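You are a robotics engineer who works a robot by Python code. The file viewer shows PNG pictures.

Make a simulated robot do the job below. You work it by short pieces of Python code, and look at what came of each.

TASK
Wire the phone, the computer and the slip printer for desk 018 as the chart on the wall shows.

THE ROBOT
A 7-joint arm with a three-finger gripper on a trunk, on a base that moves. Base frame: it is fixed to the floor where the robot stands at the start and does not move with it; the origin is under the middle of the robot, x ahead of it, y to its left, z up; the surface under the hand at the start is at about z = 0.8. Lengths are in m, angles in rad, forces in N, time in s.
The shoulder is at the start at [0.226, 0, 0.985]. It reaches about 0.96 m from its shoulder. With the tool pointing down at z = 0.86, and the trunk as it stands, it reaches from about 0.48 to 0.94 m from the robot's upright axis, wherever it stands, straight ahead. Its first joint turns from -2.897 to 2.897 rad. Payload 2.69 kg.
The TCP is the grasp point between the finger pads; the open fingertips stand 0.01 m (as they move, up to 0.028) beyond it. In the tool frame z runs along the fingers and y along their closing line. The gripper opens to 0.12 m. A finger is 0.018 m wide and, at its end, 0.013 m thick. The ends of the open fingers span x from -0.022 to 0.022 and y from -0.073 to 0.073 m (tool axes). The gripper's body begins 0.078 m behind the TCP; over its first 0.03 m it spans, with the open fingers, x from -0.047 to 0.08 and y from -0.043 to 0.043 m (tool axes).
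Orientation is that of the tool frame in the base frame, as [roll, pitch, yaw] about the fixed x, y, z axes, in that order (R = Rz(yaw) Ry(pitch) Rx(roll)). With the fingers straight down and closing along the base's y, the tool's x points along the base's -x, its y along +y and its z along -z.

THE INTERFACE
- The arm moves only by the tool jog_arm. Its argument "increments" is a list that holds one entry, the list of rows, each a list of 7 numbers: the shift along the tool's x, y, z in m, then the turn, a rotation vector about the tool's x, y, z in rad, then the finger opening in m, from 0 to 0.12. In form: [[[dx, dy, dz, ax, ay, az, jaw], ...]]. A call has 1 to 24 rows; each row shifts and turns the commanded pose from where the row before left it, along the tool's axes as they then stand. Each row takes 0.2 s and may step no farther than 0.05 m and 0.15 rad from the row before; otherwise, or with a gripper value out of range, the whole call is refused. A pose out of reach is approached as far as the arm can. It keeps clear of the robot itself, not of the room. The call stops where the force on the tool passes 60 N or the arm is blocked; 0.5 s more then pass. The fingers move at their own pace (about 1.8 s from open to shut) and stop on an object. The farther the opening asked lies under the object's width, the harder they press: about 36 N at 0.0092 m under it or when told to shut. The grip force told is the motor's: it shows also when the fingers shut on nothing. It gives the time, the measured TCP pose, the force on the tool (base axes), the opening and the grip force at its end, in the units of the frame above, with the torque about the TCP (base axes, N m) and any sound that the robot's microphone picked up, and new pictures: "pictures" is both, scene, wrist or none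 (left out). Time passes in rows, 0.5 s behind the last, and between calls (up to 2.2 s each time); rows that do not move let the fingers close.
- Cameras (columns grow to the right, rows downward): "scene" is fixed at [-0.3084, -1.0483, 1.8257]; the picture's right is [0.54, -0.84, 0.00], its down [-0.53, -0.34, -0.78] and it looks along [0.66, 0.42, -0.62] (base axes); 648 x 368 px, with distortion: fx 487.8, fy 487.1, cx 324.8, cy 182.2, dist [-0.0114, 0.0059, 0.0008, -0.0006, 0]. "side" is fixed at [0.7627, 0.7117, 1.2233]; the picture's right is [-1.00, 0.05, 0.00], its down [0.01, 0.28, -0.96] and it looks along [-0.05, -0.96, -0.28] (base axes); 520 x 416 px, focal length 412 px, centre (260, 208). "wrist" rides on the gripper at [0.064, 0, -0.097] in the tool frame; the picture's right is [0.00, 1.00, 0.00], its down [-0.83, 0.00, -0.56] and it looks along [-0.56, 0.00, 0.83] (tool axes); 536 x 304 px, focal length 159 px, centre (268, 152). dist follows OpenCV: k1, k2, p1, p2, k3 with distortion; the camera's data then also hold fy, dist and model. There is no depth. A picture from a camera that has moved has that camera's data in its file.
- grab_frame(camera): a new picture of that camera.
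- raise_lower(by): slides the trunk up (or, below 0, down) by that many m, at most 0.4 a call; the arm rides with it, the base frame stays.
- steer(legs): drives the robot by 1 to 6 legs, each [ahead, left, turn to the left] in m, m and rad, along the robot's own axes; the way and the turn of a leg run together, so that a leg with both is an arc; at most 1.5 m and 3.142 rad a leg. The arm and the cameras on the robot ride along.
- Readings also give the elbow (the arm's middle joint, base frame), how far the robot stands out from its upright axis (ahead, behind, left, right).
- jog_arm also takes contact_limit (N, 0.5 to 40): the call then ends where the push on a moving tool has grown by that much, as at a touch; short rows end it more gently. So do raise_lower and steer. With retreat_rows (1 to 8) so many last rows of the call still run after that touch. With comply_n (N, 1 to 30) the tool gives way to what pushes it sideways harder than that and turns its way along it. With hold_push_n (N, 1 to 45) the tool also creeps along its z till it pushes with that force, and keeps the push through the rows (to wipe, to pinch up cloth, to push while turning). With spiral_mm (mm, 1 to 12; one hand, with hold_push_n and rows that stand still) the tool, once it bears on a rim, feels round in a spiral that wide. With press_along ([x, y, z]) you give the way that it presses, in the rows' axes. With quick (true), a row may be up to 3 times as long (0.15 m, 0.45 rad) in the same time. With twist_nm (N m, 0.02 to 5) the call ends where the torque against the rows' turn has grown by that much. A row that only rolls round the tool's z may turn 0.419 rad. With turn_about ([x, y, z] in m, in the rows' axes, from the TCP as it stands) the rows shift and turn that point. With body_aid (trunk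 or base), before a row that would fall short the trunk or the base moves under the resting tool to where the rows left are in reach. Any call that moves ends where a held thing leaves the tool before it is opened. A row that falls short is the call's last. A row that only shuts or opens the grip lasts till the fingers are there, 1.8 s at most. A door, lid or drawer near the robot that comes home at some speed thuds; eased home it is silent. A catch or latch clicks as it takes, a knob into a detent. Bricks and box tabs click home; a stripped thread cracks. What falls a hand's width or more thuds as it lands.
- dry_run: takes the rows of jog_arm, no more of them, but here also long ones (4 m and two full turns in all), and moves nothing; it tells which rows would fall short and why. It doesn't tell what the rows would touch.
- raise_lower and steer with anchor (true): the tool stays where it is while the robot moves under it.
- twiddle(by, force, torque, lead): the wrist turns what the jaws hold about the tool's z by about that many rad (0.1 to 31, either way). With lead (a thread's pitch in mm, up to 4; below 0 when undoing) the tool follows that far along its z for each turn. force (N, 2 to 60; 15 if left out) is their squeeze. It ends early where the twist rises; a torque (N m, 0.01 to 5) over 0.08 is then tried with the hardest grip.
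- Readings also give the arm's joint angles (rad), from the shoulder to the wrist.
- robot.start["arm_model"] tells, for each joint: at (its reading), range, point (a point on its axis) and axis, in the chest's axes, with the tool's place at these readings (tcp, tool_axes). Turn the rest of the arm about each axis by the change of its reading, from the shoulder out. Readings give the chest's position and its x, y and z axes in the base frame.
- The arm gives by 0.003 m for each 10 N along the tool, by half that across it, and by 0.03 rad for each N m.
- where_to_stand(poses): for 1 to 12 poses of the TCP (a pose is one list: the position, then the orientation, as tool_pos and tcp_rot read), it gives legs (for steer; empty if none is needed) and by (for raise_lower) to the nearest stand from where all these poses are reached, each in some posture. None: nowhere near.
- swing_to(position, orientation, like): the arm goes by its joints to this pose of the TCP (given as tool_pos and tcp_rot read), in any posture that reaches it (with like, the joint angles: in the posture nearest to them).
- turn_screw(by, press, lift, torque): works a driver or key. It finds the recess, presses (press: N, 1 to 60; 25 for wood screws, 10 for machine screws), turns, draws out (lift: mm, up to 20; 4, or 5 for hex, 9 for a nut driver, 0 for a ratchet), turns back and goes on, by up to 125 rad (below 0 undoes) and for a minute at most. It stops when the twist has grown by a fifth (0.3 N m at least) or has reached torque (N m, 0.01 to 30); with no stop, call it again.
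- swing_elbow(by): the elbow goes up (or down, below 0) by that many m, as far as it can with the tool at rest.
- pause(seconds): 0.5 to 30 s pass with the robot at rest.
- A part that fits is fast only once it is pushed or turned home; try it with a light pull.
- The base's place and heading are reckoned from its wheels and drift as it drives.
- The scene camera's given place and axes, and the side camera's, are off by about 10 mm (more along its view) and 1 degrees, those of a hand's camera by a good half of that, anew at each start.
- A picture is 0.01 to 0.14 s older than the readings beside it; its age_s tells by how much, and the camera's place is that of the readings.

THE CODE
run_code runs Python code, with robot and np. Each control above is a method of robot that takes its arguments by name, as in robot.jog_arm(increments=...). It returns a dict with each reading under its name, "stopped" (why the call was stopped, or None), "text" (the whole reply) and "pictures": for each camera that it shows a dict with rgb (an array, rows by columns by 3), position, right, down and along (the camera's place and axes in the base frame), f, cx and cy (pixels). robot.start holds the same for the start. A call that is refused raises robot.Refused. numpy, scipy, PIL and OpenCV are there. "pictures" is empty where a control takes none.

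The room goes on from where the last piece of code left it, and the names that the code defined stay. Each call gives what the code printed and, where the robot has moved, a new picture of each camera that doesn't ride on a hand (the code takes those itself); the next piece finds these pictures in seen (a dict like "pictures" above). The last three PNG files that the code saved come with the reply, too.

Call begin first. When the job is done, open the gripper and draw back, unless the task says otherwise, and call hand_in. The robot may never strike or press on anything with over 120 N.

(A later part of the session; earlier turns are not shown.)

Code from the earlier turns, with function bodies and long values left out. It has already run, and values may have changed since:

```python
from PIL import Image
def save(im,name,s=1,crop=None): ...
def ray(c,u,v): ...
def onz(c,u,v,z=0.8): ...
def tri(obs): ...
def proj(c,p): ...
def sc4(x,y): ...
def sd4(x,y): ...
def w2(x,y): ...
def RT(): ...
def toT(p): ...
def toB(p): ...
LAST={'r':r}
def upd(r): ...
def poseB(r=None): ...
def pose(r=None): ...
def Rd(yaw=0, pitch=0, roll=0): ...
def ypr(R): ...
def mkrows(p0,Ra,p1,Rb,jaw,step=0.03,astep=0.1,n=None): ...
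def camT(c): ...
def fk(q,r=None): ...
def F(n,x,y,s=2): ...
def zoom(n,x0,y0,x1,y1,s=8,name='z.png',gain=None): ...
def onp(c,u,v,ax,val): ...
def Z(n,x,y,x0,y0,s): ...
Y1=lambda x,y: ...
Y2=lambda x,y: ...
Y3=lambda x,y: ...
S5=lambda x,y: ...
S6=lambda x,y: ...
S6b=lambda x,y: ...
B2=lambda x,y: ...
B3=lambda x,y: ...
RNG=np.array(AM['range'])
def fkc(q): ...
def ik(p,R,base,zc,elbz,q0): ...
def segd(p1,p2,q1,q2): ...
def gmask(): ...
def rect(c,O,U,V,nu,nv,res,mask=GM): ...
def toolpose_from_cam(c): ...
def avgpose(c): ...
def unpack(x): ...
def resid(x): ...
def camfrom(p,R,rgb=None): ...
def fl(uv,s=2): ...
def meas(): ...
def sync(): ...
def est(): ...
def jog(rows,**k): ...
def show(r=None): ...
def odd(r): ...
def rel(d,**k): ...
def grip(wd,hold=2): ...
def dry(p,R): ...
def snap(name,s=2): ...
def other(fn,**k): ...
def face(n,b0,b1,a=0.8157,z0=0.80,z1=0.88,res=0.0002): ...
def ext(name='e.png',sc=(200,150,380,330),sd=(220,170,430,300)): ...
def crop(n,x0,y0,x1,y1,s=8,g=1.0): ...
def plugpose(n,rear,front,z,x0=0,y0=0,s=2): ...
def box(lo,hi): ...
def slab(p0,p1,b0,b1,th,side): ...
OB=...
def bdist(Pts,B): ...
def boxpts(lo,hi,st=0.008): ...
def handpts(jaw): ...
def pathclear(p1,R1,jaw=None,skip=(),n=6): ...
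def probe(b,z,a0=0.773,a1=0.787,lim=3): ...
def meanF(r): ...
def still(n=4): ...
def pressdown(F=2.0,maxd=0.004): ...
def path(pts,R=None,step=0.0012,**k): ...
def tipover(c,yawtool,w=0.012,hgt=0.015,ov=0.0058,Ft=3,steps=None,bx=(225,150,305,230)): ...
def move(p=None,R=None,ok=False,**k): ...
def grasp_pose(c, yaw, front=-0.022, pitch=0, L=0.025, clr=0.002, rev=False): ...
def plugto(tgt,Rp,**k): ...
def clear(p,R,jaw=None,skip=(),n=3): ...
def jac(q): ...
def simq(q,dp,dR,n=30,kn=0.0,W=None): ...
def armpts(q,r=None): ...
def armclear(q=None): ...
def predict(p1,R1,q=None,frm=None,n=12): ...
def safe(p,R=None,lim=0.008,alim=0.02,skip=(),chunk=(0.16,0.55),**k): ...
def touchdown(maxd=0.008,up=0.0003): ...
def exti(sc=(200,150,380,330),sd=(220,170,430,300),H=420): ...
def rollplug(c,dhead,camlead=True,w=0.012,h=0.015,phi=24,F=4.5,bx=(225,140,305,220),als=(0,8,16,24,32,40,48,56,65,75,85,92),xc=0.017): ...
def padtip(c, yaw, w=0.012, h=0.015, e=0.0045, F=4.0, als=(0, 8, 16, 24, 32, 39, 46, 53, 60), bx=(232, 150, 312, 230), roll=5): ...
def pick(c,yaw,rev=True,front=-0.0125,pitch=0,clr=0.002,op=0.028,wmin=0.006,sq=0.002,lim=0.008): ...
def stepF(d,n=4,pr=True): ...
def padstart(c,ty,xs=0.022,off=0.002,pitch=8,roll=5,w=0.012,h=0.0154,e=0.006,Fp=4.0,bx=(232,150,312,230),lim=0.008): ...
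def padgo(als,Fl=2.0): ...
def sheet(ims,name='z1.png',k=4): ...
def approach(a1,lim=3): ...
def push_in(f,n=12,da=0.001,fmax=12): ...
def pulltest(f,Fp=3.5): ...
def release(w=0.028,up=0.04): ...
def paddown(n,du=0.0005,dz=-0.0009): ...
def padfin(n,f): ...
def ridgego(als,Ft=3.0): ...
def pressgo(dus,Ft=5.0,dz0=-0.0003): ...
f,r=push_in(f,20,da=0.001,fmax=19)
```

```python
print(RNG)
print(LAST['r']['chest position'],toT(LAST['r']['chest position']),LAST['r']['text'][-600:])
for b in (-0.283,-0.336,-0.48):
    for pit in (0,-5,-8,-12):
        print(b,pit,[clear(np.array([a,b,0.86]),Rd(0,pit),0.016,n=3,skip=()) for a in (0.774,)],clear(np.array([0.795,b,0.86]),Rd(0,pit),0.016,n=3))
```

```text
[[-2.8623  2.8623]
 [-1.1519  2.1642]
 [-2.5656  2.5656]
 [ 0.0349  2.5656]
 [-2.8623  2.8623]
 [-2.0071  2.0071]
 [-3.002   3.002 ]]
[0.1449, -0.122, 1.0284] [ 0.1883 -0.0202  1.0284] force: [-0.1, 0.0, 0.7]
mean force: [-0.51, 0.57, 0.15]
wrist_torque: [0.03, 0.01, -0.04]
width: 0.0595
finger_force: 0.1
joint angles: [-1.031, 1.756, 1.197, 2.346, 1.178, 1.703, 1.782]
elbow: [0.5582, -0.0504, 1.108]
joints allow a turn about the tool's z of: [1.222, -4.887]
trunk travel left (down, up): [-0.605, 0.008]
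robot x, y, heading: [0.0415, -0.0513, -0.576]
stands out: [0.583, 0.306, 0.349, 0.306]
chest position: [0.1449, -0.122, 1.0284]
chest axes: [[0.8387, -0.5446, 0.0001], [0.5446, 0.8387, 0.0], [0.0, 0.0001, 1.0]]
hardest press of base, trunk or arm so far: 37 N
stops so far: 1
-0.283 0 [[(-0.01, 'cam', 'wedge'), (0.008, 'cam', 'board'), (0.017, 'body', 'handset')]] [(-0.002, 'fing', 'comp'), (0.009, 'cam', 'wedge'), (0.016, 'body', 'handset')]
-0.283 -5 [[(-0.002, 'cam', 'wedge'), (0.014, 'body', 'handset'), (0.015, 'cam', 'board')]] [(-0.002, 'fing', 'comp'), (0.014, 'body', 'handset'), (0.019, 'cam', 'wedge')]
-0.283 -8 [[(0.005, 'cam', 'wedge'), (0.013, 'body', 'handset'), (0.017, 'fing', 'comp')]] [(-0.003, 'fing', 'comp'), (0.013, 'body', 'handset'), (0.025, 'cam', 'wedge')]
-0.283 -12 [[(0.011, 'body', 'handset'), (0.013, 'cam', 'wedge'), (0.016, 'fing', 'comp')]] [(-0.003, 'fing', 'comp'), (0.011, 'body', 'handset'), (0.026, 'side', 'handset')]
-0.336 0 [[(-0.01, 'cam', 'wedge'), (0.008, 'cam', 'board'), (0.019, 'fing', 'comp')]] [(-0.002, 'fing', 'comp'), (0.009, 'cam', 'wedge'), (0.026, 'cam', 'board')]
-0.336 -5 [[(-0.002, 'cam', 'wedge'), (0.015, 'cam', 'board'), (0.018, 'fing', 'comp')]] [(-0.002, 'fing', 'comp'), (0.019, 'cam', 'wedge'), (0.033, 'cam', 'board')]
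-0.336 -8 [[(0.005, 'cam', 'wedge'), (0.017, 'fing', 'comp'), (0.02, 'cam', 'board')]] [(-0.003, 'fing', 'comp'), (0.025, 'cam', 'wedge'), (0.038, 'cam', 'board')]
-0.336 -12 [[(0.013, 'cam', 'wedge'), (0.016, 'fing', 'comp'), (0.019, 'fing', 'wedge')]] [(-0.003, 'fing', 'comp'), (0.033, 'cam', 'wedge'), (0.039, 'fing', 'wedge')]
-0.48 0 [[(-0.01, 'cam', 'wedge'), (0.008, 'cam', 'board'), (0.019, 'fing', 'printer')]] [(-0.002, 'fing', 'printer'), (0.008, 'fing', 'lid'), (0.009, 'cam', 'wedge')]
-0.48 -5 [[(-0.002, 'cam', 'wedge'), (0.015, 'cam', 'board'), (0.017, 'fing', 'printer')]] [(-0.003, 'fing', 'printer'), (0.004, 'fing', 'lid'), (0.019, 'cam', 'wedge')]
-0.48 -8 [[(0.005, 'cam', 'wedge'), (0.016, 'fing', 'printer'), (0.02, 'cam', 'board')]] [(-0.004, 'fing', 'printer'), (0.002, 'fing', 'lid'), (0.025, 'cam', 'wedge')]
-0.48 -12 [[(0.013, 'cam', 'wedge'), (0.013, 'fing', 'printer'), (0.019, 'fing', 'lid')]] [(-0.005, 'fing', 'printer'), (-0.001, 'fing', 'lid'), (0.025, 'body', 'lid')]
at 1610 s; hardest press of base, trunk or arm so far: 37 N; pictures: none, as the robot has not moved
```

```python
def armclr2(pts,axs):
    s=np.linspace(0,1,30)[:,None];out=[]
    fore=pts[5]-axs[4]*0.36*s;rf=np.interp(s[:,0],[0,0.12,0.2,0.55,0.65,1],[0.045,0.042,0.038,0.044,0.052,0.055])
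    up=pts[1]+(pts[3]-pts[1])*s;ru=np.interp(s[:,0],[0,0.2,0.8,1],[0.08,0.07,0.07,0.075])
    for nm,W_,rad in(('fore',fore,rf),('upper',up,ru)):
        for o,B_ in OB.items(): d=bdist(W_,B_)-rad;out.append((round(float(d.min()),3),nm,o,round(int(d.argmin())/29,2)))
    return min(out)
q0=np.array([-0.6,1.7,1.45,1.75,1.4,1.6,1.97])
for bb in (-0.283,-0.336,-0.48):
  print('target',bb)
  for base in ((0.063,-0.019,0.017),(0.11,-0.019,0),(0.11,-0.1,0),(0.11,-0.2,0),(0.11,-0.3,0)):
    s=''
    for ez in (1.08,1.2,1.28,1.35):
        q,e,pts,axs=ik(np.array([0.78,bb,0.862]),Rd(0,-10),base,1.03,ez,q0)
        s+=' | %.3f z%.2f %s q2 %.2f q7 %.2f'%(e,pts[3][2],armclr2(pts,axs)[0::3],q[1],q[6])
    print(base,s)
```

```text
target -0.283
(0.063, -0.019, 0.017)  | 0.000 z1.08 (0.031, 0.34) q2 1.71 q7 1.97 | 0.000 z1.20 (0.048, 0.34) q2 2.11 q7 2.20 | 0.000 z1.21 (0.05, 0.34) q2 2.14 q7 2.23 | 0.000 z1.21 (0.05, 0.34) q2 2.14 q7 2.23
(0.11, -0.019, 0)  | 0.000 z1.08 (0.047, 0.34) q2 1.71 q7 1.84 | 0.000 z1.20 (0.058, 0.31) q2 2.10 q7 2.04 | 0.000 z1.21 (0.059, 0.31) q2 2.14 q7 2.07 | 0.000 z1.21 (0.059, 0.31) q2 2.14 q7 2.07
(0.11, -0.1, 0)  | 0.000 z1.08 (0.039, 0.34) q2 1.71 q7 1.91 | 0.000 z1.20 (0.054, 0.31) q2 2.09 q7 2.09 | 0.000 z1.21 (0.056, 0.31) q2 2.14 q7 2.13 | 0.000 z1.21 (0.056, 0.31) q2 2.14 q7 2.13
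(0.11, -0.2, 0)  | 0.000 z1.08 (0.022, 0.38) q2 1.70 q7 2.05 | 0.000 z1.20 (0.045, 0.34) q2 2.09 q7 2.22 | 0.000 z1.22 (0.049, 0.34) q2 2.14 q7 2.26 | 0.000 z1.22 (0.049, 0.34) q2 2.14 q7 2.26
(0.11, -0.3, 0)  | 0.000 z1.08 (-0.0, 0.38) q2 1.70 q7 2.24 | 0.000 z1.20 (0.036, 0.34) q2 2.09 q7 2.40 | 0.000 z1.22 (0.042, 0.34) q2 2.14 q7 2.44 | 0.000 z1.22 (0.042, 0.34) q2 2.14 q7 2.44
target -0.336
(0.063, -0.019, 0.017)  | 0.000 z1.08 (0.011, 0.48) q2 1.71 q7 1.96 | 0.000 z1.20 (0.048, 0.34) q2 2.12 q7 2.22 | 0.000 z1.21 (0.049, 0.34) q2 2.14 q7 2.24 | 0.000 z1.21 (0.049, 0.34) q2 2.14 q7 2.24
(0.11, -0.019, 0)  | 0.000 z1.08 (0.033, 0.48) q2 1.71 q7 1.82 | 0.000 z1.20 (0.057, 0.38) q2 2.11 q7 2.04 | 0.000 z1.21 (0.059, 0.34) q2 2.14 q7 2.07 | 0.000 z1.21 (0.059, 0.34) q2 2.14 q7 2.07
(0.11, -0.1, 0)  | 0.000 z1.08 (0.027, 0.48) q2 1.71 q7 1.86 | 0.000 z1.20 (0.055, 0.38) q2 2.10 q7 2.05 | 0.000 z1.21 (0.058, 0.34) q2 2.14 q7 2.09 | 0.000 z1.21 (0.058, 0.34) q2 2.14 q7 2.09
(0.11, -0.2, 0)  | 0.000 z1.08 (0.01, 0.48) q2 1.70 q7 1.97 | 0.000 z1.20 (0.049, 0.38) q2 2.09 q7 2.14 | 0.000 z1.22 (0.053, 0.34) q2 2.14 q7 2.18 | 0.000 z1.22 (0.053, 0.34) q2 2.14 q7 2.18
(0.11, -0.3, 0)  | 0.000 z1.08 (-0.012, 0.52) q2 1.70 q7 2.13 | 0.000 z1.20 (0.04, 0.38) q2 2.09 q7 2.30 | 0.000 z1.22 (0.045, 0.34) q2 2.14 q7 2.33 | 0.000 z1.22 (0.045, 0.34) q2 2.14 q7 2.33
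target -0.48
(0.063, -0.019, 0.017)  | 0.000 z1.08 (-0.026, 0.66) q2 1.73 q7 2.12 | 0.002 z1.12 (0.014, 0.48) q2 1.92 q7 2.28 | 0.004 z1.12 (0.014, 0.48) q2 1.92 q7 2.28 | 0.005 z1.12 (0.014, 0.48) q2 1.92 q7 2.28
(0.11, -0.019, 0)  | 0.000 z1.08 (-0.028, 0.86) q2 1.72 q7 1.90 | 0.000 z1.18 (0.043, 0.41) q2 2.08 q7 2.18 | 0.001 z1.18 (0.043, 0.41) q2 2.08 q7 2.18 | 0.002 z1.18 (0.043, 0.41) q2 2.08 q7 2.18
(0.11, -0.1, 0)  | 0.000 z1.08 (-0.02, 1.0) q2 1.71 q7 1.83 | 0.000 z1.20 (0.056, 0.38) q2 2.12 q7 2.08 | 0.000 z1.21 (0.056, 0.34) q2 2.14 q7 2.11 | 0.000 z1.21 (0.056, 0.34) q2 2.14 q7 2.11
(0.11, -0.2, 0)  | 0.000 z1.08 (-0.02, 1.0) q2 1.71 q7 1.83 | 0.000 z1.20 (0.057, 0.38) q2 2.10 q7 2.04 | 0.000 z1.21 (0.059, 0.34) q2 2.14 q7 2.07 | 0.000 z1.21 (0.059, 0.34) q2 2.14 q7 2.07
(0.11, -0.3, 0)  | 0.000 z1.08 (-0.031, 0.86) q2 1.71 q7 1.91 | 0.000 z1.20 (0.052, 0.38) q2 2.09 q7 2.09 | 0.000 z1.21 (0.056, 0.34) q2 2.14 q7 2.13 | 0.000 z1.21 (0.056, 0.34) q2 2.14 q7 2.13
at 1610 s; hardest press of base, trunk or arm so far: 37 N; pictures: none, as the robot has not moved
```

```python
safe([0.565,-0.07,0.87],Rd(27,0),jaw=0.045,hold=4);snap('r0',0)
Image.fromarray(crop('r0',235,160,305,250,10,1.4)).save('z2.png')
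```

```text
t 1611.6 T [ 0.5638 -0.0679  0.8713] ypr [26.8 -0.2  0.2] F [-0.6 -0.2  0.3] w 0.0441 0.0 elb [0.48  0.283 1.105] q [-1.09  1.76  1.34  2.51  1.27  1.55  1.25] 
   >> mean force: [0.11, 0.39, -0.23]
    clr (0.055, 'fing', 'green') (0.144, 'fore', 'board', 0.0)
at 1612 s; hardest press of base, trunk or arm so far: 37 N; pictures: scene, side, z2.png
```

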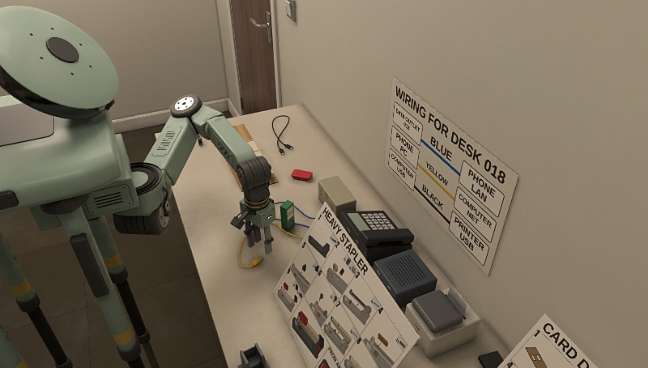

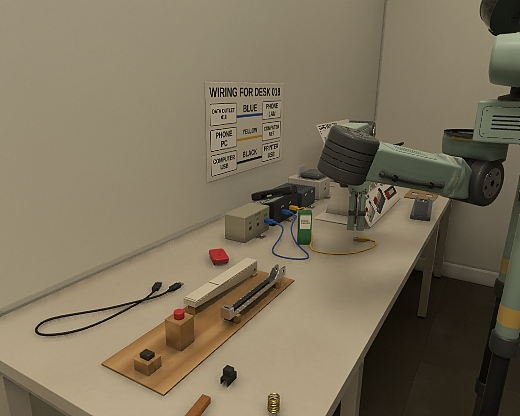

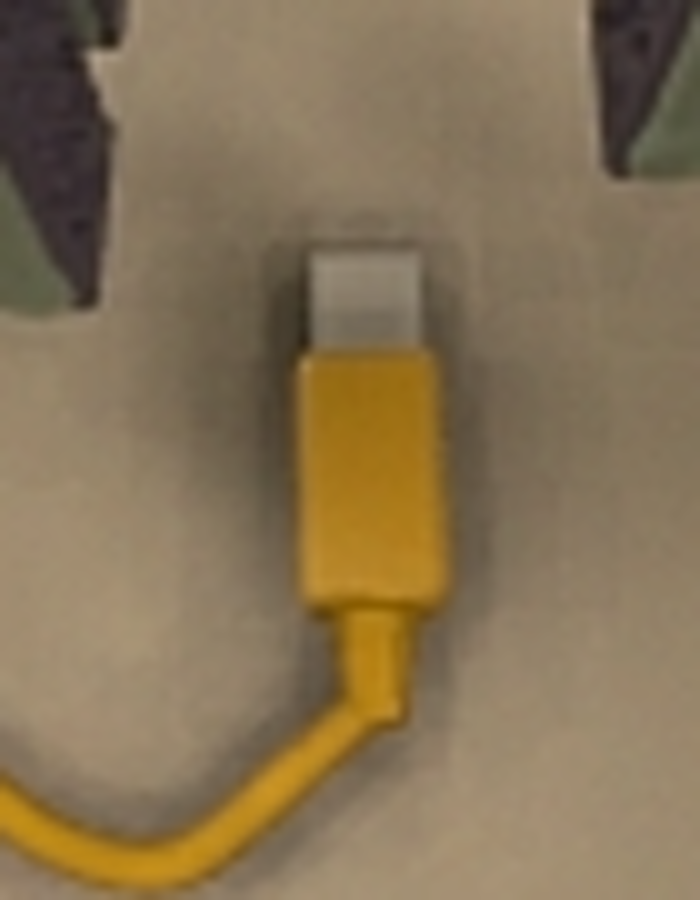

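```python
cB,yB=plugpose('r0',[(298,592),(452,590)],[(298,355),(438,352)],0.812,235,160,10)
p,R=pick(cB,yB,rev=False,front=-0.0288,pitch=-10,clr=0.0022,op=0.027,sq=0.004)
```

```text
rear [ 0.5303 -0.0879  0.812 ] front [ 0.5513 -0.0767  0.812 ] len 0.0238 yaw 28.2 widths 0.0152 0.015
t 1614.3 T [ 0.5301 -0.0884  0.8333] ypr [28.  -9.9  0. ] F [0.6 0.4 0.1] w 0.0206 0.0 elb [0.489 0.281 1.068] q [-1.07  1.67  1.46  2.53  1.26  1.49  1.22] 
   >> mean force: [-0.09, 0.15, -0.37]
t 1615.9 T [ 0.5301 -0.0884  0.8333] ypr [28.  -9.9  0. ] F [ 0.3 -0.1 -0.7] w 0.0151 35.7 elb [0.489 0.281 1.068] q [-1.07  1.67  1.46  2.53  1.26  1.49  1.22] 
   >> mean force: [0.2, 0.05, 0.29]
at 1616 s; hardest press of base, trunk or arm so far: 37 N; pictures: scene, side, g.png
```

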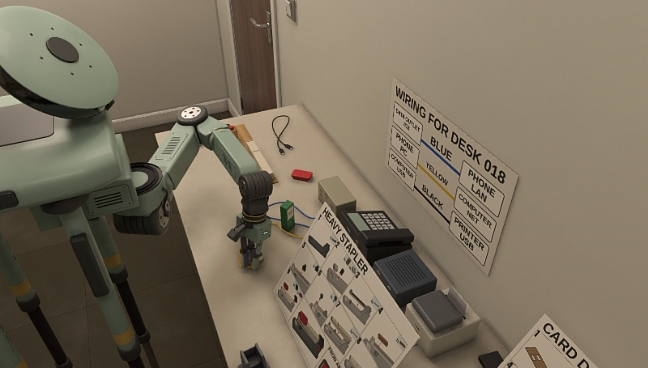

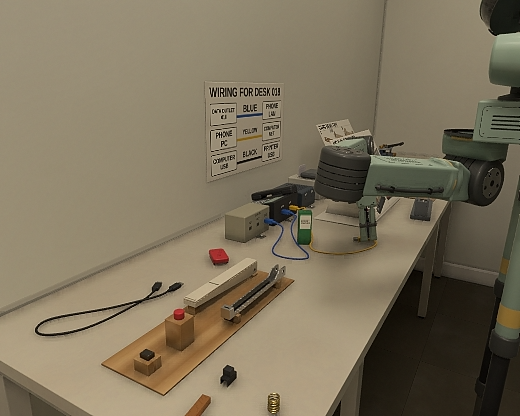

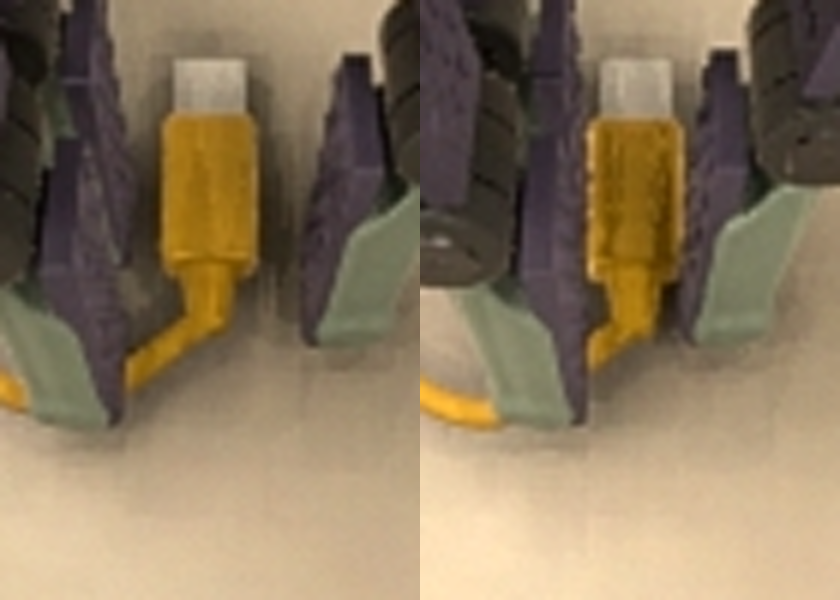

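```python
rel([0,0,0.025],step=0.01,quiet=True)
safe([0.60,-0.09,0.865],Rd(15,-10),step=0.015,quiet=True)
safe([0.68,-0.10,0.89],Rd(0,-10),step=0.015);snap('r1')
for z in (0.868,0.88,0.89):
    for a in (0.768,0.773):
        print(z,a,[ (b,clear(np.array([a,b,z]),Rd(0,-10),n=1)[0]) for b in (-0.14,-0.18,-0.22,-0.26,-0.283)])
```

```text
t 1620.0 T [ 0.6803 -0.1004  0.8894] ypr [  0.2 -10.   -0. ] F [-0.3  0.3 -1. ] w 0.0151 36.0 elb [0.555 0.218 1.079] q [-0.81  1.69  1.4   2.    1.22  1.74  1.93] 
    clr (0.049, 'wrist', 'board') (0.066, 'fore', 'board', 0.0)
0.868 0.768 [(-0.14, (0.015, 'body', 'handset')), (-0.18, (0.009, 'fing', 'handset')), (-0.22, (0.009, 'fing', 'handset')), (-0.26, (0.005, 'cam', 'wedge')), (-0.283, (0.005, 'cam', 'wedge'))]
0.868 0.773 [(-0.14, (0.015, 'body', 'handset')), (-0.18, (0.005, 'fing', 'handset')), (-0.22, (0.005, 'fing', 'handset')), (-0.26, (0.01, 'cam', 'wedge')), (-0.283, (0.01, 'cam', 'wedge'))]
0.88 0.768 [(-0.14, (0.024, 'fing', 'phone')), (-0.18, (0.008, 'cam', 'board')), (-0.22, (0.008, 'cam', 'board')), (-0.26, (0.008, 'cam', 'board')), (-0.283, (0.008, 'cam', 'board'))]
0.88 0.773 [(-0.14, (0.019, 'fing', 'phone')), (-0.18, (0.007, 'fing', 'handset')), (-0.22, (0.007, 'fing', 'handset')), (-0.26, (0.012, 'cam', 'board')), (-0.283, (0.012, 'cam', 'board'))]
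0.89 0.768 [(-0.14, (0.026, 'fing', 'phone')), (-0.18, (0.003, 'cam', 'board')), (-0.22, (0.003, 'cam', 'board')), (-0.26, (0.003, 'cam', 'board')), (-0.283, (0.003, 'cam', 'board'))]
0.89 0.773 [(-0.14, (0.021, 'fing', 'phone')), (-0.18, (0.007, 'cam', 'board')), (-0.22, (0.007, 'cam', 'board')), (-0.26, (0.007, 'cam', 'board')), (-0.283, (0.007, 'cam', 'board'))]
at 1620 s; hardest press of base, trunk or arm so far: 37 N; pictures: scene, side, r1.png
```

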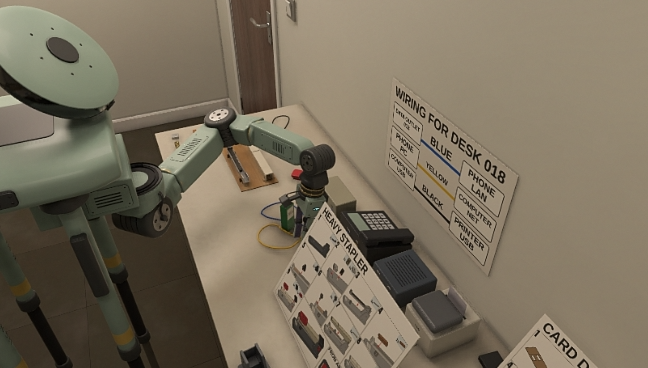

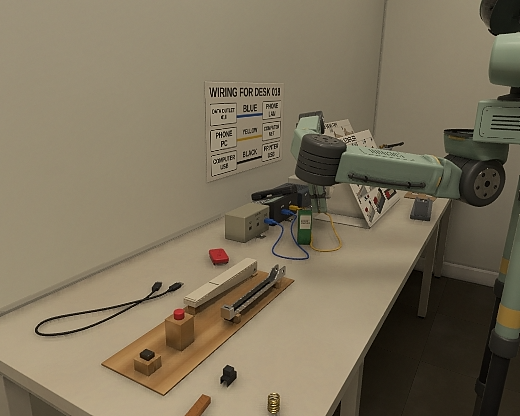

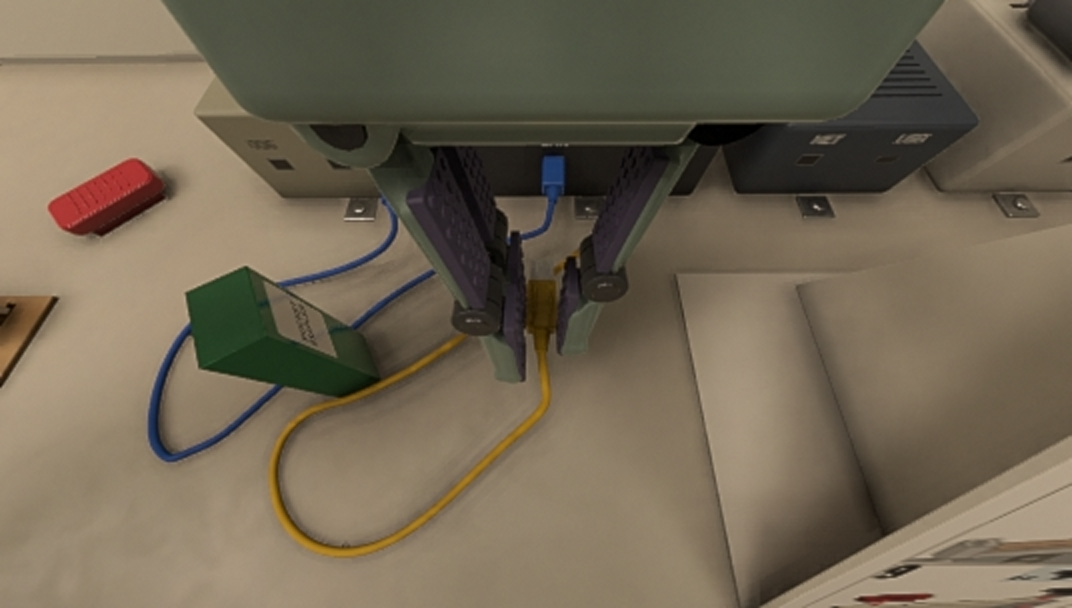

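```python
OB['pcplug']=(np.array([0.785,-0.161,0.84]),np.array([0.032,0.009,0.011]),np.eye(3))
OB['lanplug']=(np.array([0.785,-0.107,0.838]),np.array([0.032,0.009,0.008]),np.eye(3))
res=[]
for yw in (0,-20,-35):
  for pit in (-10,-15,-20):
    for z in (0.893,0.90,0.91):
      for a in (0.76,0.765,0.77,0.775,0.78):
        R=Rd(yw,pit);m=min(clear(np.array([a,b,z]),R,n=1)[0] for b in (-0.16,-0.2,-0.24,-0.27))
        nose=np.array([a,0,z])+R@Rd(0,-10).T@np.array([0.037,0,-0.0273])
        res.append((m,yw,pit,z,a,round(0.8165-nose[0],3),round(nose[2],3)))
for x in sorted(res,reverse=True)[:12]: print(x)
```

```text
((0.013, 'cam', 'board'), 0, -20, 0.91, 0.765, np.float64(0.02), np.float64(0.877))
((0.012, 'fing', 'handset'), 0, -20, 0.9, 0.765, np.float64(0.02), np.float64(0.867))
((0.012, 'cam', 'board'), 0, -20, 0.9, 0.76, np.float64(0.025), np.float64(0.867))
((0.011, 'fing', 'handset'), 0, -20, 0.91, 0.77, np.float64(0.015), np.float64(0.877))
((0.01, 'fing', 'handset'), -35, -20, 0.9, 0.765, np.float64(0.026), np.float64(0.867))
((0.01, 'cam', 'board'), -35, -20, 0.91, 0.765, np.float64(0.026), np.float64(0.877))
((0.009, 'fing', 'handset'), -20, -20, 0.9, 0.765, np.float64(0.022), np.float64(0.867))
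((0.009, 'cam', 'board'), 0, -15, 0.9, 0.77, np.float64(0.012), np.float64(0.87))
((0.009, 'cam', 'board'), -20, -20, 0.91, 0.765, np.float64(0.022), np.float64(0.877))
((0.009, 'cam', 'board'), -35, -20, 0.9, 0.76, np.float64(0.031), np.float64(0.867))
((0.008, 'fing', 'pcplug'), 0, -20, 0.893, 0.765, np.float64(0.02), np.float64(0.86))
((0.008, 'fing', 'pcplug'), 0, -20, 0.893, 0.76, np.float64(0.025), np.float64(0.86))
at 1620 s; hardest press of base, trunk or arm so far: 37 N; pictures: none, as the robot has not moved
```

```python
safe([0.74,-0.10,0.905],Rd(0,-20),step=0.015)
r=other(robot.swing_elbow,by=0.12)
print(armclear())
for q,pit in (([0.764,-0.14,0.904],-20),([0.764,-0.283,0.904],-20),([0.776,-0.283,0.866],-10)):
    qq=predict(np.array(q),Rd(0,pit));print(q,np.round(qq[-1],2),min(armclear(x)[0] for x in qq))
```

```text
t 1621.4 T [ 0.7408 -0.0997  0.9036] ypr [  0.1 -20.2  -0.2] F [-1.1 -0.   0.1] w 0.0151 36.0 elb [0.583 0.175 1.11 ] q [-0.66  1.79  1.54  1.62  1.05  1.79  2.15] 
    clr (0.025, 'fing', 'lanplug') (0.114, 'fore', 'board', 0.0)
t 1622.7 T [ 0.7396 -0.0988  0.9036] ypr [  0.1 -20.1  -0.2] F [-0.2 -0.3 -0.4] w 0.0151 35.9 elb [0.559 0.135 1.214] q [-0.6   2.15  1.91  1.62  0.72  1.51  2.39] 
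[(0.115, 'fore', 'board', 0.0), (0.133, 'fore', 'wall', 0.0)]
[0.764, -0.14, 0.904] [-0.46  2.11  1.94  1.48  0.72  1.55  2.36] (0.109, 'fore', 'wall', 0.0)
[0.764, -0.283, 0.904] [-0.12  2.04  1.97  1.25  0.71  1.58  2.2 ] (0.068, 'fore', 'board', 0.38)
[0.776, -0.283, 0.866] [-0.15  2.06  2.    1.4   0.84  1.37  2.14] (0.046, 'fore', 'board', 0.34)
at 1623 s; hardest press of base, trunk or arm so far: 37 N; pictures: scene, side
```

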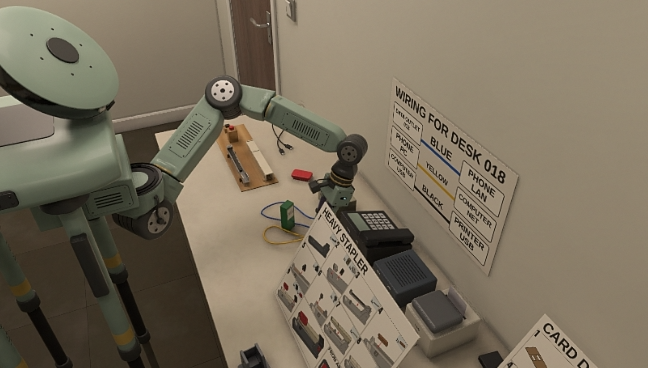

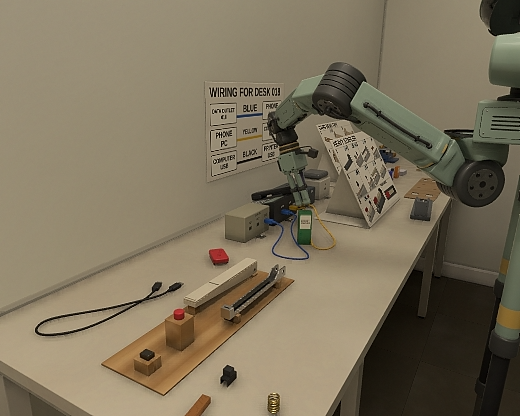

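```python
def creep(q,R,lim=0.008,cl=4,**k):
    r=safe(q,R,lim=lim,step=0.005,astep=0.03,contact_limit=cl,**k)
    assert not r['stopped'] and 'out of reach' not in r['text']
    return r
for b in (-0.135,-0.18,-0.225): creep([0.764,b,0.904],Rd(0,-20))
snap('r2')
```

```text
t 1624.9 T [ 0.7647 -0.1355  0.9048] ypr [ -0.1 -20.1   0.2] F [0.1 0.1 0.6] w 0.0151 36.0 elb [0.596 0.125 1.154] q [-0.52  1.95  1.73  1.48  0.91  1.68  2.25] 
    clr (0.024, 'fing', 'lanplug') (0.109, 'fore', 'wall', 0.0)
t 1627.1 T [ 0.7638 -0.1814  0.9058] ypr [ -0.2 -20.1   0.1] F [-0.3  0.8 -0.3] w 0.0151 35.6 elb [0.61  0.094 1.15 ] q [-0.42  1.94  1.73  1.44  0.9   1.68  2.19] 
    clr (0.014, 'cam', 'board') (0.096, 'fore', 'board', 0.14)
t 1629.4 T [ 0.7645 -0.2253  0.9023] ypr [ -0.2 -20.1   0.1] F [-0.3  0.1  0. ] w 0.0151 35.8 elb [0.622 0.06  1.142] q [-0.31  1.91  1.74  1.37  0.91  1.68  2.14] 
    clr (0.014, 'cam', 'board') (0.08, 'fore', 'board', 0.28)
at 1629 s; hardest press of base, trunk or arm so far: 37 N; pictures: scene, side, r2.png
```

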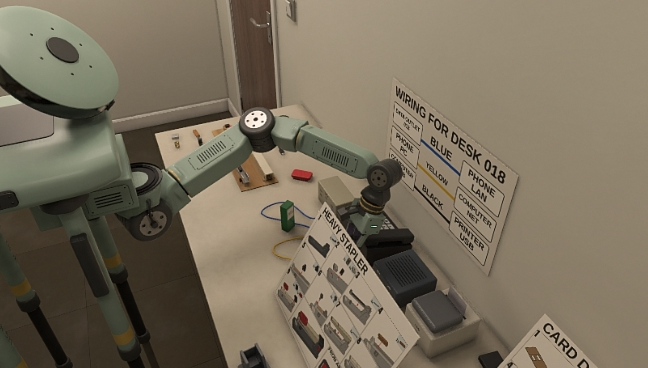

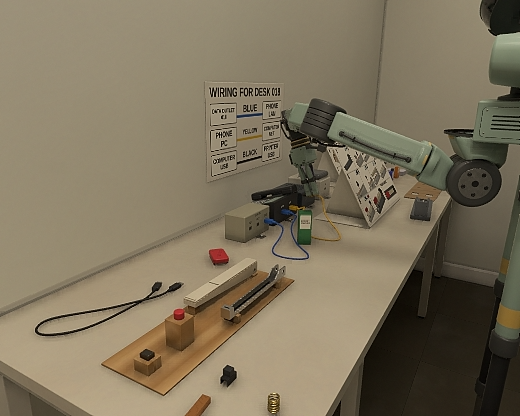

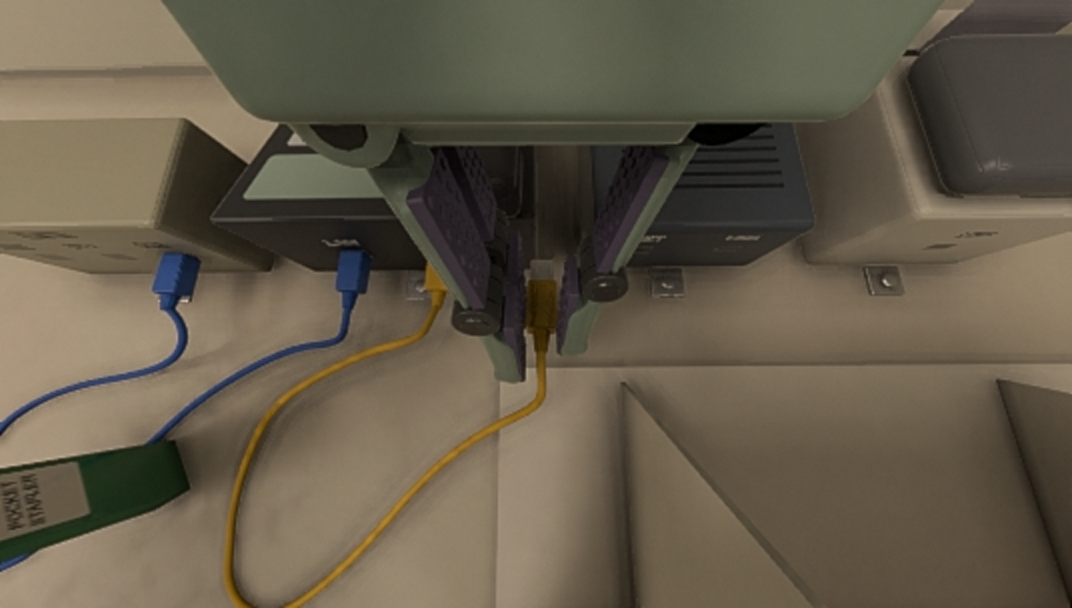

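```python
creep([0.765,-0.28,0.902],Rd(0,-20))
creep([0.767,-0.283,0.882],Rd(0,-16))
creep([0.775,-0.283,0.8655],Rd(0,-10),lim=0.007);still();snap('r3')
Image.fromarray(crop('r3',245,100,300,170,12,2.4)).save('z1.png')
```

```text
t 1632.1 T [ 0.7644 -0.2792  0.9045] ypr [ -0.1 -20.    0.1] F [-0.3  0.6 -0.3] w 0.0151 35.8 elb [0.632 0.011 1.135] q [-0.17  1.89  1.74  1.26  0.92  1.69  2.1 ] 
    clr (0.014, 'cam', 'board') (0.06, 'fore', 'board', 0.41)
t 1633.6 T [ 0.7679 -0.2836  0.8815] ypr [ -0.1 -16.2  -0.1] F [ 0.6 -0.6 -0.8] w 0.0151 35.6 elb [0.632 0.017 1.135] q [-0.18  1.89  1.77  1.33  0.96  1.6   2.08] 
    clr (0.015, 'cam', 'board') (0.049, 'fore', 'board', 0.38)
t 1634.8 T [ 0.7753 -0.2826  0.8664] ypr [  0.2 -10.1  -0.1] F [-0.3  0.1 -0.1] w 0.0151 36.0 elb [0.632 0.024 1.14 ] q [-0.21  1.91  1.79  1.41  1.04  1.5   2.04] 
    clr (0.011, 'cam', 'wedge') (0.039, 'fore', 'board', 0.34)
at 1636 s; hardest press of base, trunk or arm so far: 37 N; pictures: scene, side, r3.png, z1.png
```

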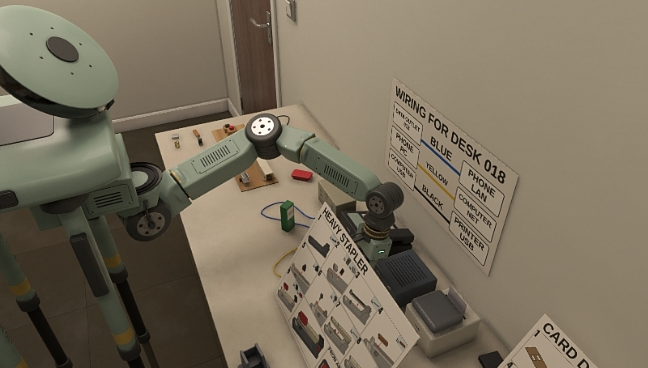

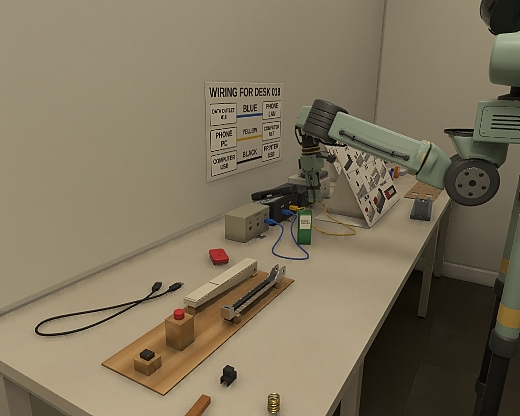

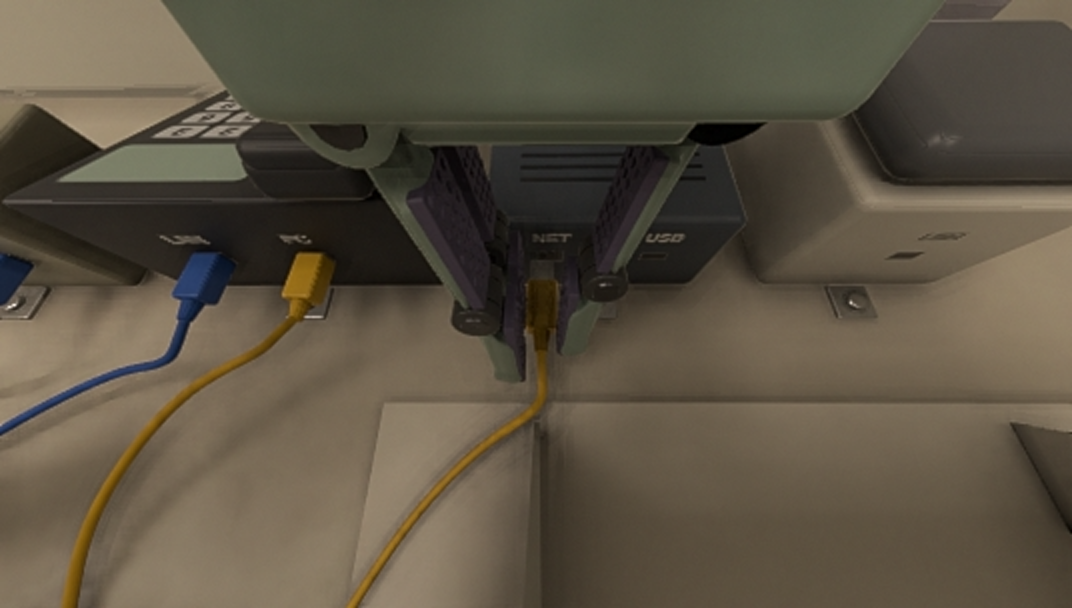

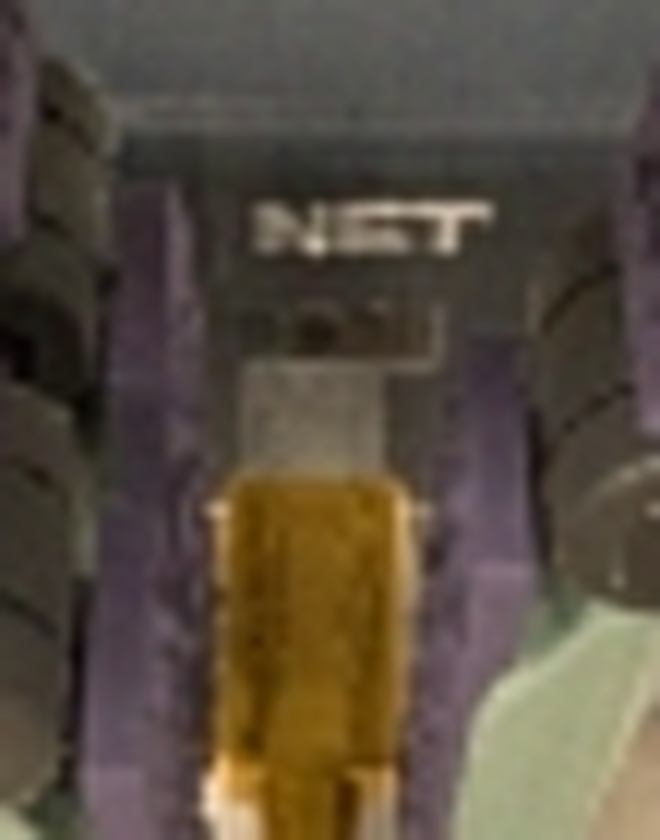

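```python
def ona(n,x,y,a=0.8175):
    o,d=ray(*F(n,x,y));return o+d*(a-o[0])/d[0]
print('face bottom',onz(*F('r3',690,284)),onz(*F('r3',930,283)),onz(*F('r3',400,285)))
print('cUSB',ona('r3',653,256),'pUSB',ona('r3',906,255),'NET',ona('r3',551,255))
move([0.776,-0.2866,0.8655],Rd(0,-10),step=0.002,hold=3);snap('r4',0)
approach(0.789);snap('r5',0)
f=still();f,r=push_in(f,5,da=0.0008,fmax=6);snap('r6',0)
Image.fromarray(np.hstack([crop(n,250,110,295,170,10,2.6) for n in('r4','r5','r6')])).save('z1.png')
```

```text
face bottom [ 0.8202 -0.3796  0.8   ] [ 0.8222 -0.5348  0.8   ] [ 0.8179 -0.1906  0.8   ]
cUSB [ 0.8175 -0.3427  0.838 ] pUSB [ 0.8175 -0.4746  0.8406] NET [ 0.8175 -0.2878  0.8383]
t 1637.0 T [ 0.7762 -0.2869  0.8661] ypr [  0.2 -10.3  -0.1] F [-0.1 -0.7 -0.5] w 0.0151 36.1 elb [0.63  0.019 1.139] q [-0.2   1.9   1.79  1.4   1.04  1.5   2.04] 
   >> mean force: [-0.02, -0.6, -0.18]
t 1639.4 T [ 0.7832 -0.2874  0.8661] ypr [  0.2 -10.2  -0.1] F [-1.  -0.9 -0.4] w 0.0151 35.7 elb [0.631 0.017 1.134] q [-0.19  1.89  1.79  1.37  1.04  1.51  2.05] STOP stopped in row 9: the force on the tool changed by as much as was asked; the commanded pose now lies on the row's line, as far along as the tool got
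   >> stopped in row 9: the force on the tool changed by as much as was asked; the commanded pose now lies on the row's line, as far along as the tool got
   [0.0008 0.     0.    ] [ 0.7833 -0.2873  0.866 ] [-3.2  0.   1.6] [] None
   [0.0008 0.     0.0004] [ 0.7834 -0.2873  0.8661] [-2.8 -0.6 -0.2] [] None
   [0.0008 0.     0.    ] [ 0.7838 -0.2874  0.8665] [-4.1 -0.1  0.4] [] None
   [0.0008 0.     0.    ] [ 0.7849 -0.2879  0.8656] [-3.1  0.  -0.6] [] None
   [ 0.0008  0.     -0.0001] [ 0.7847 -0.288   0.8662] [-2.6  1.  -1.7] [] None
at 1646 s; hardest press of base, trunk or arm so far: 37 N; pictures: scene, side, z1.png
```

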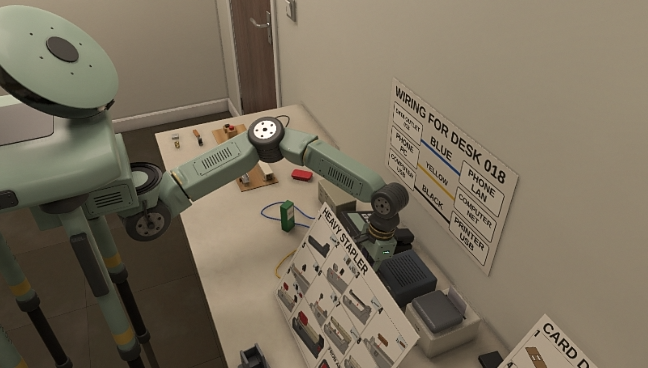

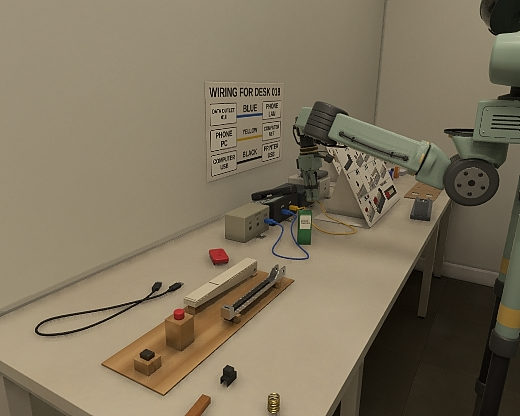

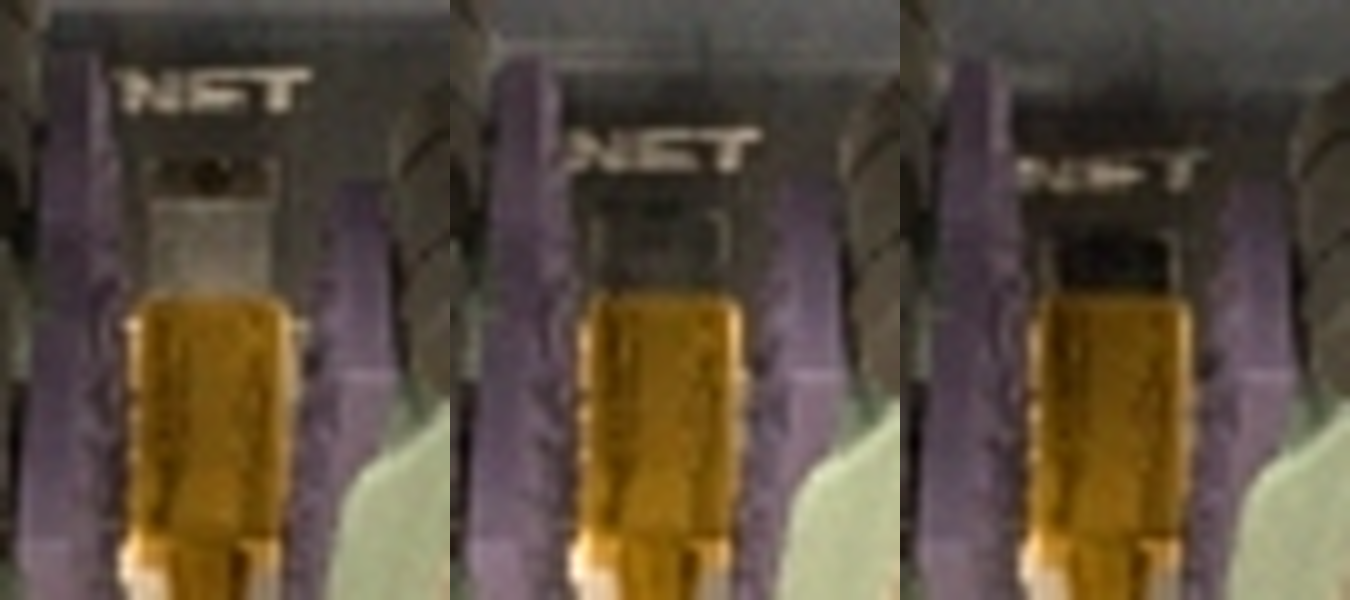

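```python
f,r=push_in(f,20,da=0.001,fmax=19);snap('r7',0)
Image.fromarray(np.hstack([crop(n,250,110,295,170,12,2.6) for n in('r6','r7')])).save('z1.png')
```

```text
[ 0.001   0.0001 -0.0004] [ 0.7861 -0.2874  0.8656] [-5.   0.7 -0.3] [] None
   [0.001 0.    0.   ] [ 0.7871 -0.2879  0.8657] [-7.2  1.4 -0.1] [] None
   [0.001  0.0002 0.    ] [ 0.7866 -0.2867  0.8667] [-7.7 -0.4  0. ] [] None
   [0.001 0.    0.   ] [ 0.7866 -0.2884  0.8666] [-9.2  0.6 -0.2] [] None
   [0.001 0.    0.   ] [ 0.7866 -0.2884  0.8666] [-9.5  1.  -0.2] [] None
   [0.001  0.0001 0.    ] [ 0.7877 -0.2875  0.8657] [-10.9   1.1   0.4] [] None
   [0.001  0.0001 0.    ] [ 0.79   -0.2868  0.867 ] [-9.5  1.4  1.7] [] None
   [0.001  0.0002 0.0004] [ 0.7903 -0.2867  0.8655] [-8.7  0.5 -0.1] [] None
   [0.001 0.    0.   ] [ 0.7915 -0.2874  0.8658] [-9.2  0.1 -0.3] ['heard: snap'] None
   [0.001 0.    0.   ] [ 0.7916 -0.2872  0.8662] [-10.9   1.4   0.3] [] None
   [0.001  0.0002 0.    ] [ 0.793  -0.2878  0.8672] [-14.1   0.5  -0.1] [] None
at 1658 s; hardest press of base, trunk or arm so far: 37 N; pictures: scene, side, z1.png
```

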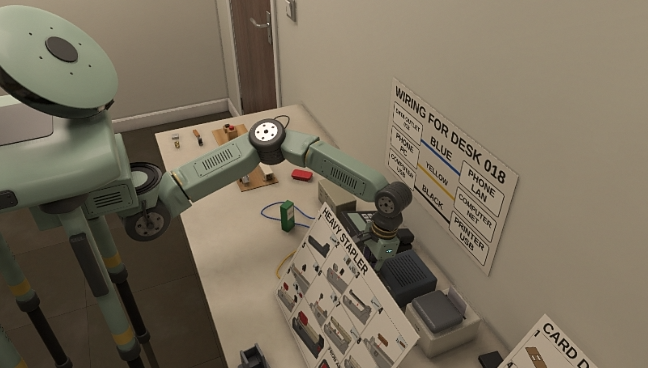

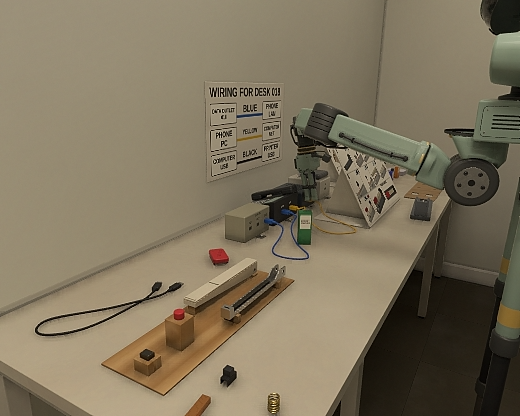

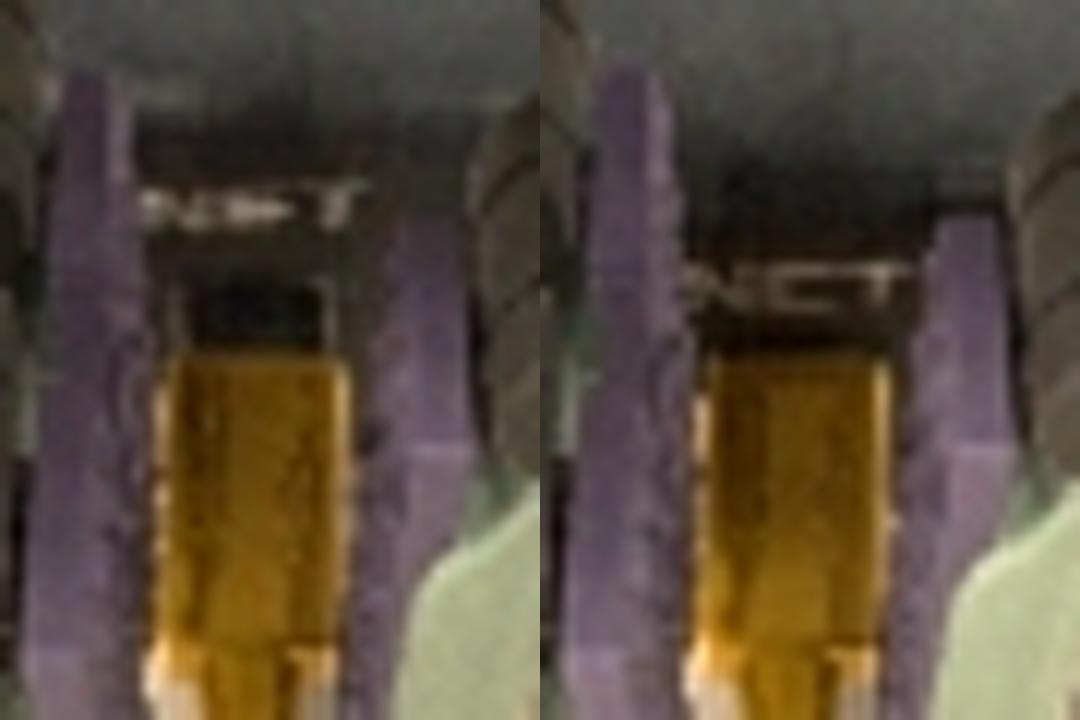

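```python
assert pulltest(f)
grip(0.026,2);rel([-0.005,0,0.0],step=0.004,quiet=True)
OB['netplug']=(np.array([0.787,-0.287,0.838]),np.array([0.032,0.009,0.008]),np.eye(3))
creep([0.791,-0.287,0.905],Rd(0,-12),lim=0.0,skip=('netplug','comp'))
safe([0.805,-0.29,0.96],Rd(0,-14),step=0.01,lim=0.006)
safe([0.815,-0.29,1.0],Rd(0,-14),step=0.015,jaw=0.05,hold=2);snap('r8')
```

```text
pull [ 4.3 -4.4 -0.8] moved -0.0020
   [0.0017 0.     0.    ] [ 0.7916 -0.2872  0.8663] [-0.3 -2.8 -2.4] [] None
t 1668.9 T [ 0.7919 -0.2861  0.8657] ypr [ -0.2 -10.1  -0. ] F [ 0.  -0.2  0.2] w 0.0258 0.0 elb [0.633 0.013 1.131] q [-0.18  1.88  1.79  1.33  1.06  1.52  2.08] 
   >> mean force: [-0.58, -0.53, -0.38]
t 1671.6 T [ 0.7909 -0.2866  0.9051] ypr [ -0.2 -11.7   0.1] F [-0.4  0.4  0.5] w 0.0258 0.0 elb [0.629 0.01  1.147] q [-0.17  1.92  1.75  1.28  1.01  1.61  2.1 ] 
    clr (0.021, 'cam', 'board') (0.063, 'fore', 'board', 0.41)
t 1673.3 T [ 0.8027 -0.2894  0.9608] ypr [  0.2 -13.8   0.2] F [-0.  -0.1  1. ] w 0.0258 0.0 elb [ 0.626 -0.014  1.157] q [-0.09  1.95  1.72  1.09  0.97  1.76  2.15] 
    clr (0.012, 'fing', 'comp') (0.091, 'fore', 'board', 0.52)
t 1674.3 T [ 0.8159 -0.291   0.9994] ypr [  0.2 -13.8   0.2] F [-0.8  0.3 -0.3] w 0.0498 0.0 elb [ 0.624 -0.037  1.167] q [-0.04  1.98  1.71  0.94  0.97  1.85  2.21] 
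   >> mean force: [0.1, -0.13, 0.41]
    clr (0.024, 'fing', 'handset') (0.083, 'fore', 'wall', 0.0)
at 1674 s; hardest press of base, trunk or arm so far: 37 N; pictures: scene, side, r8.png
```

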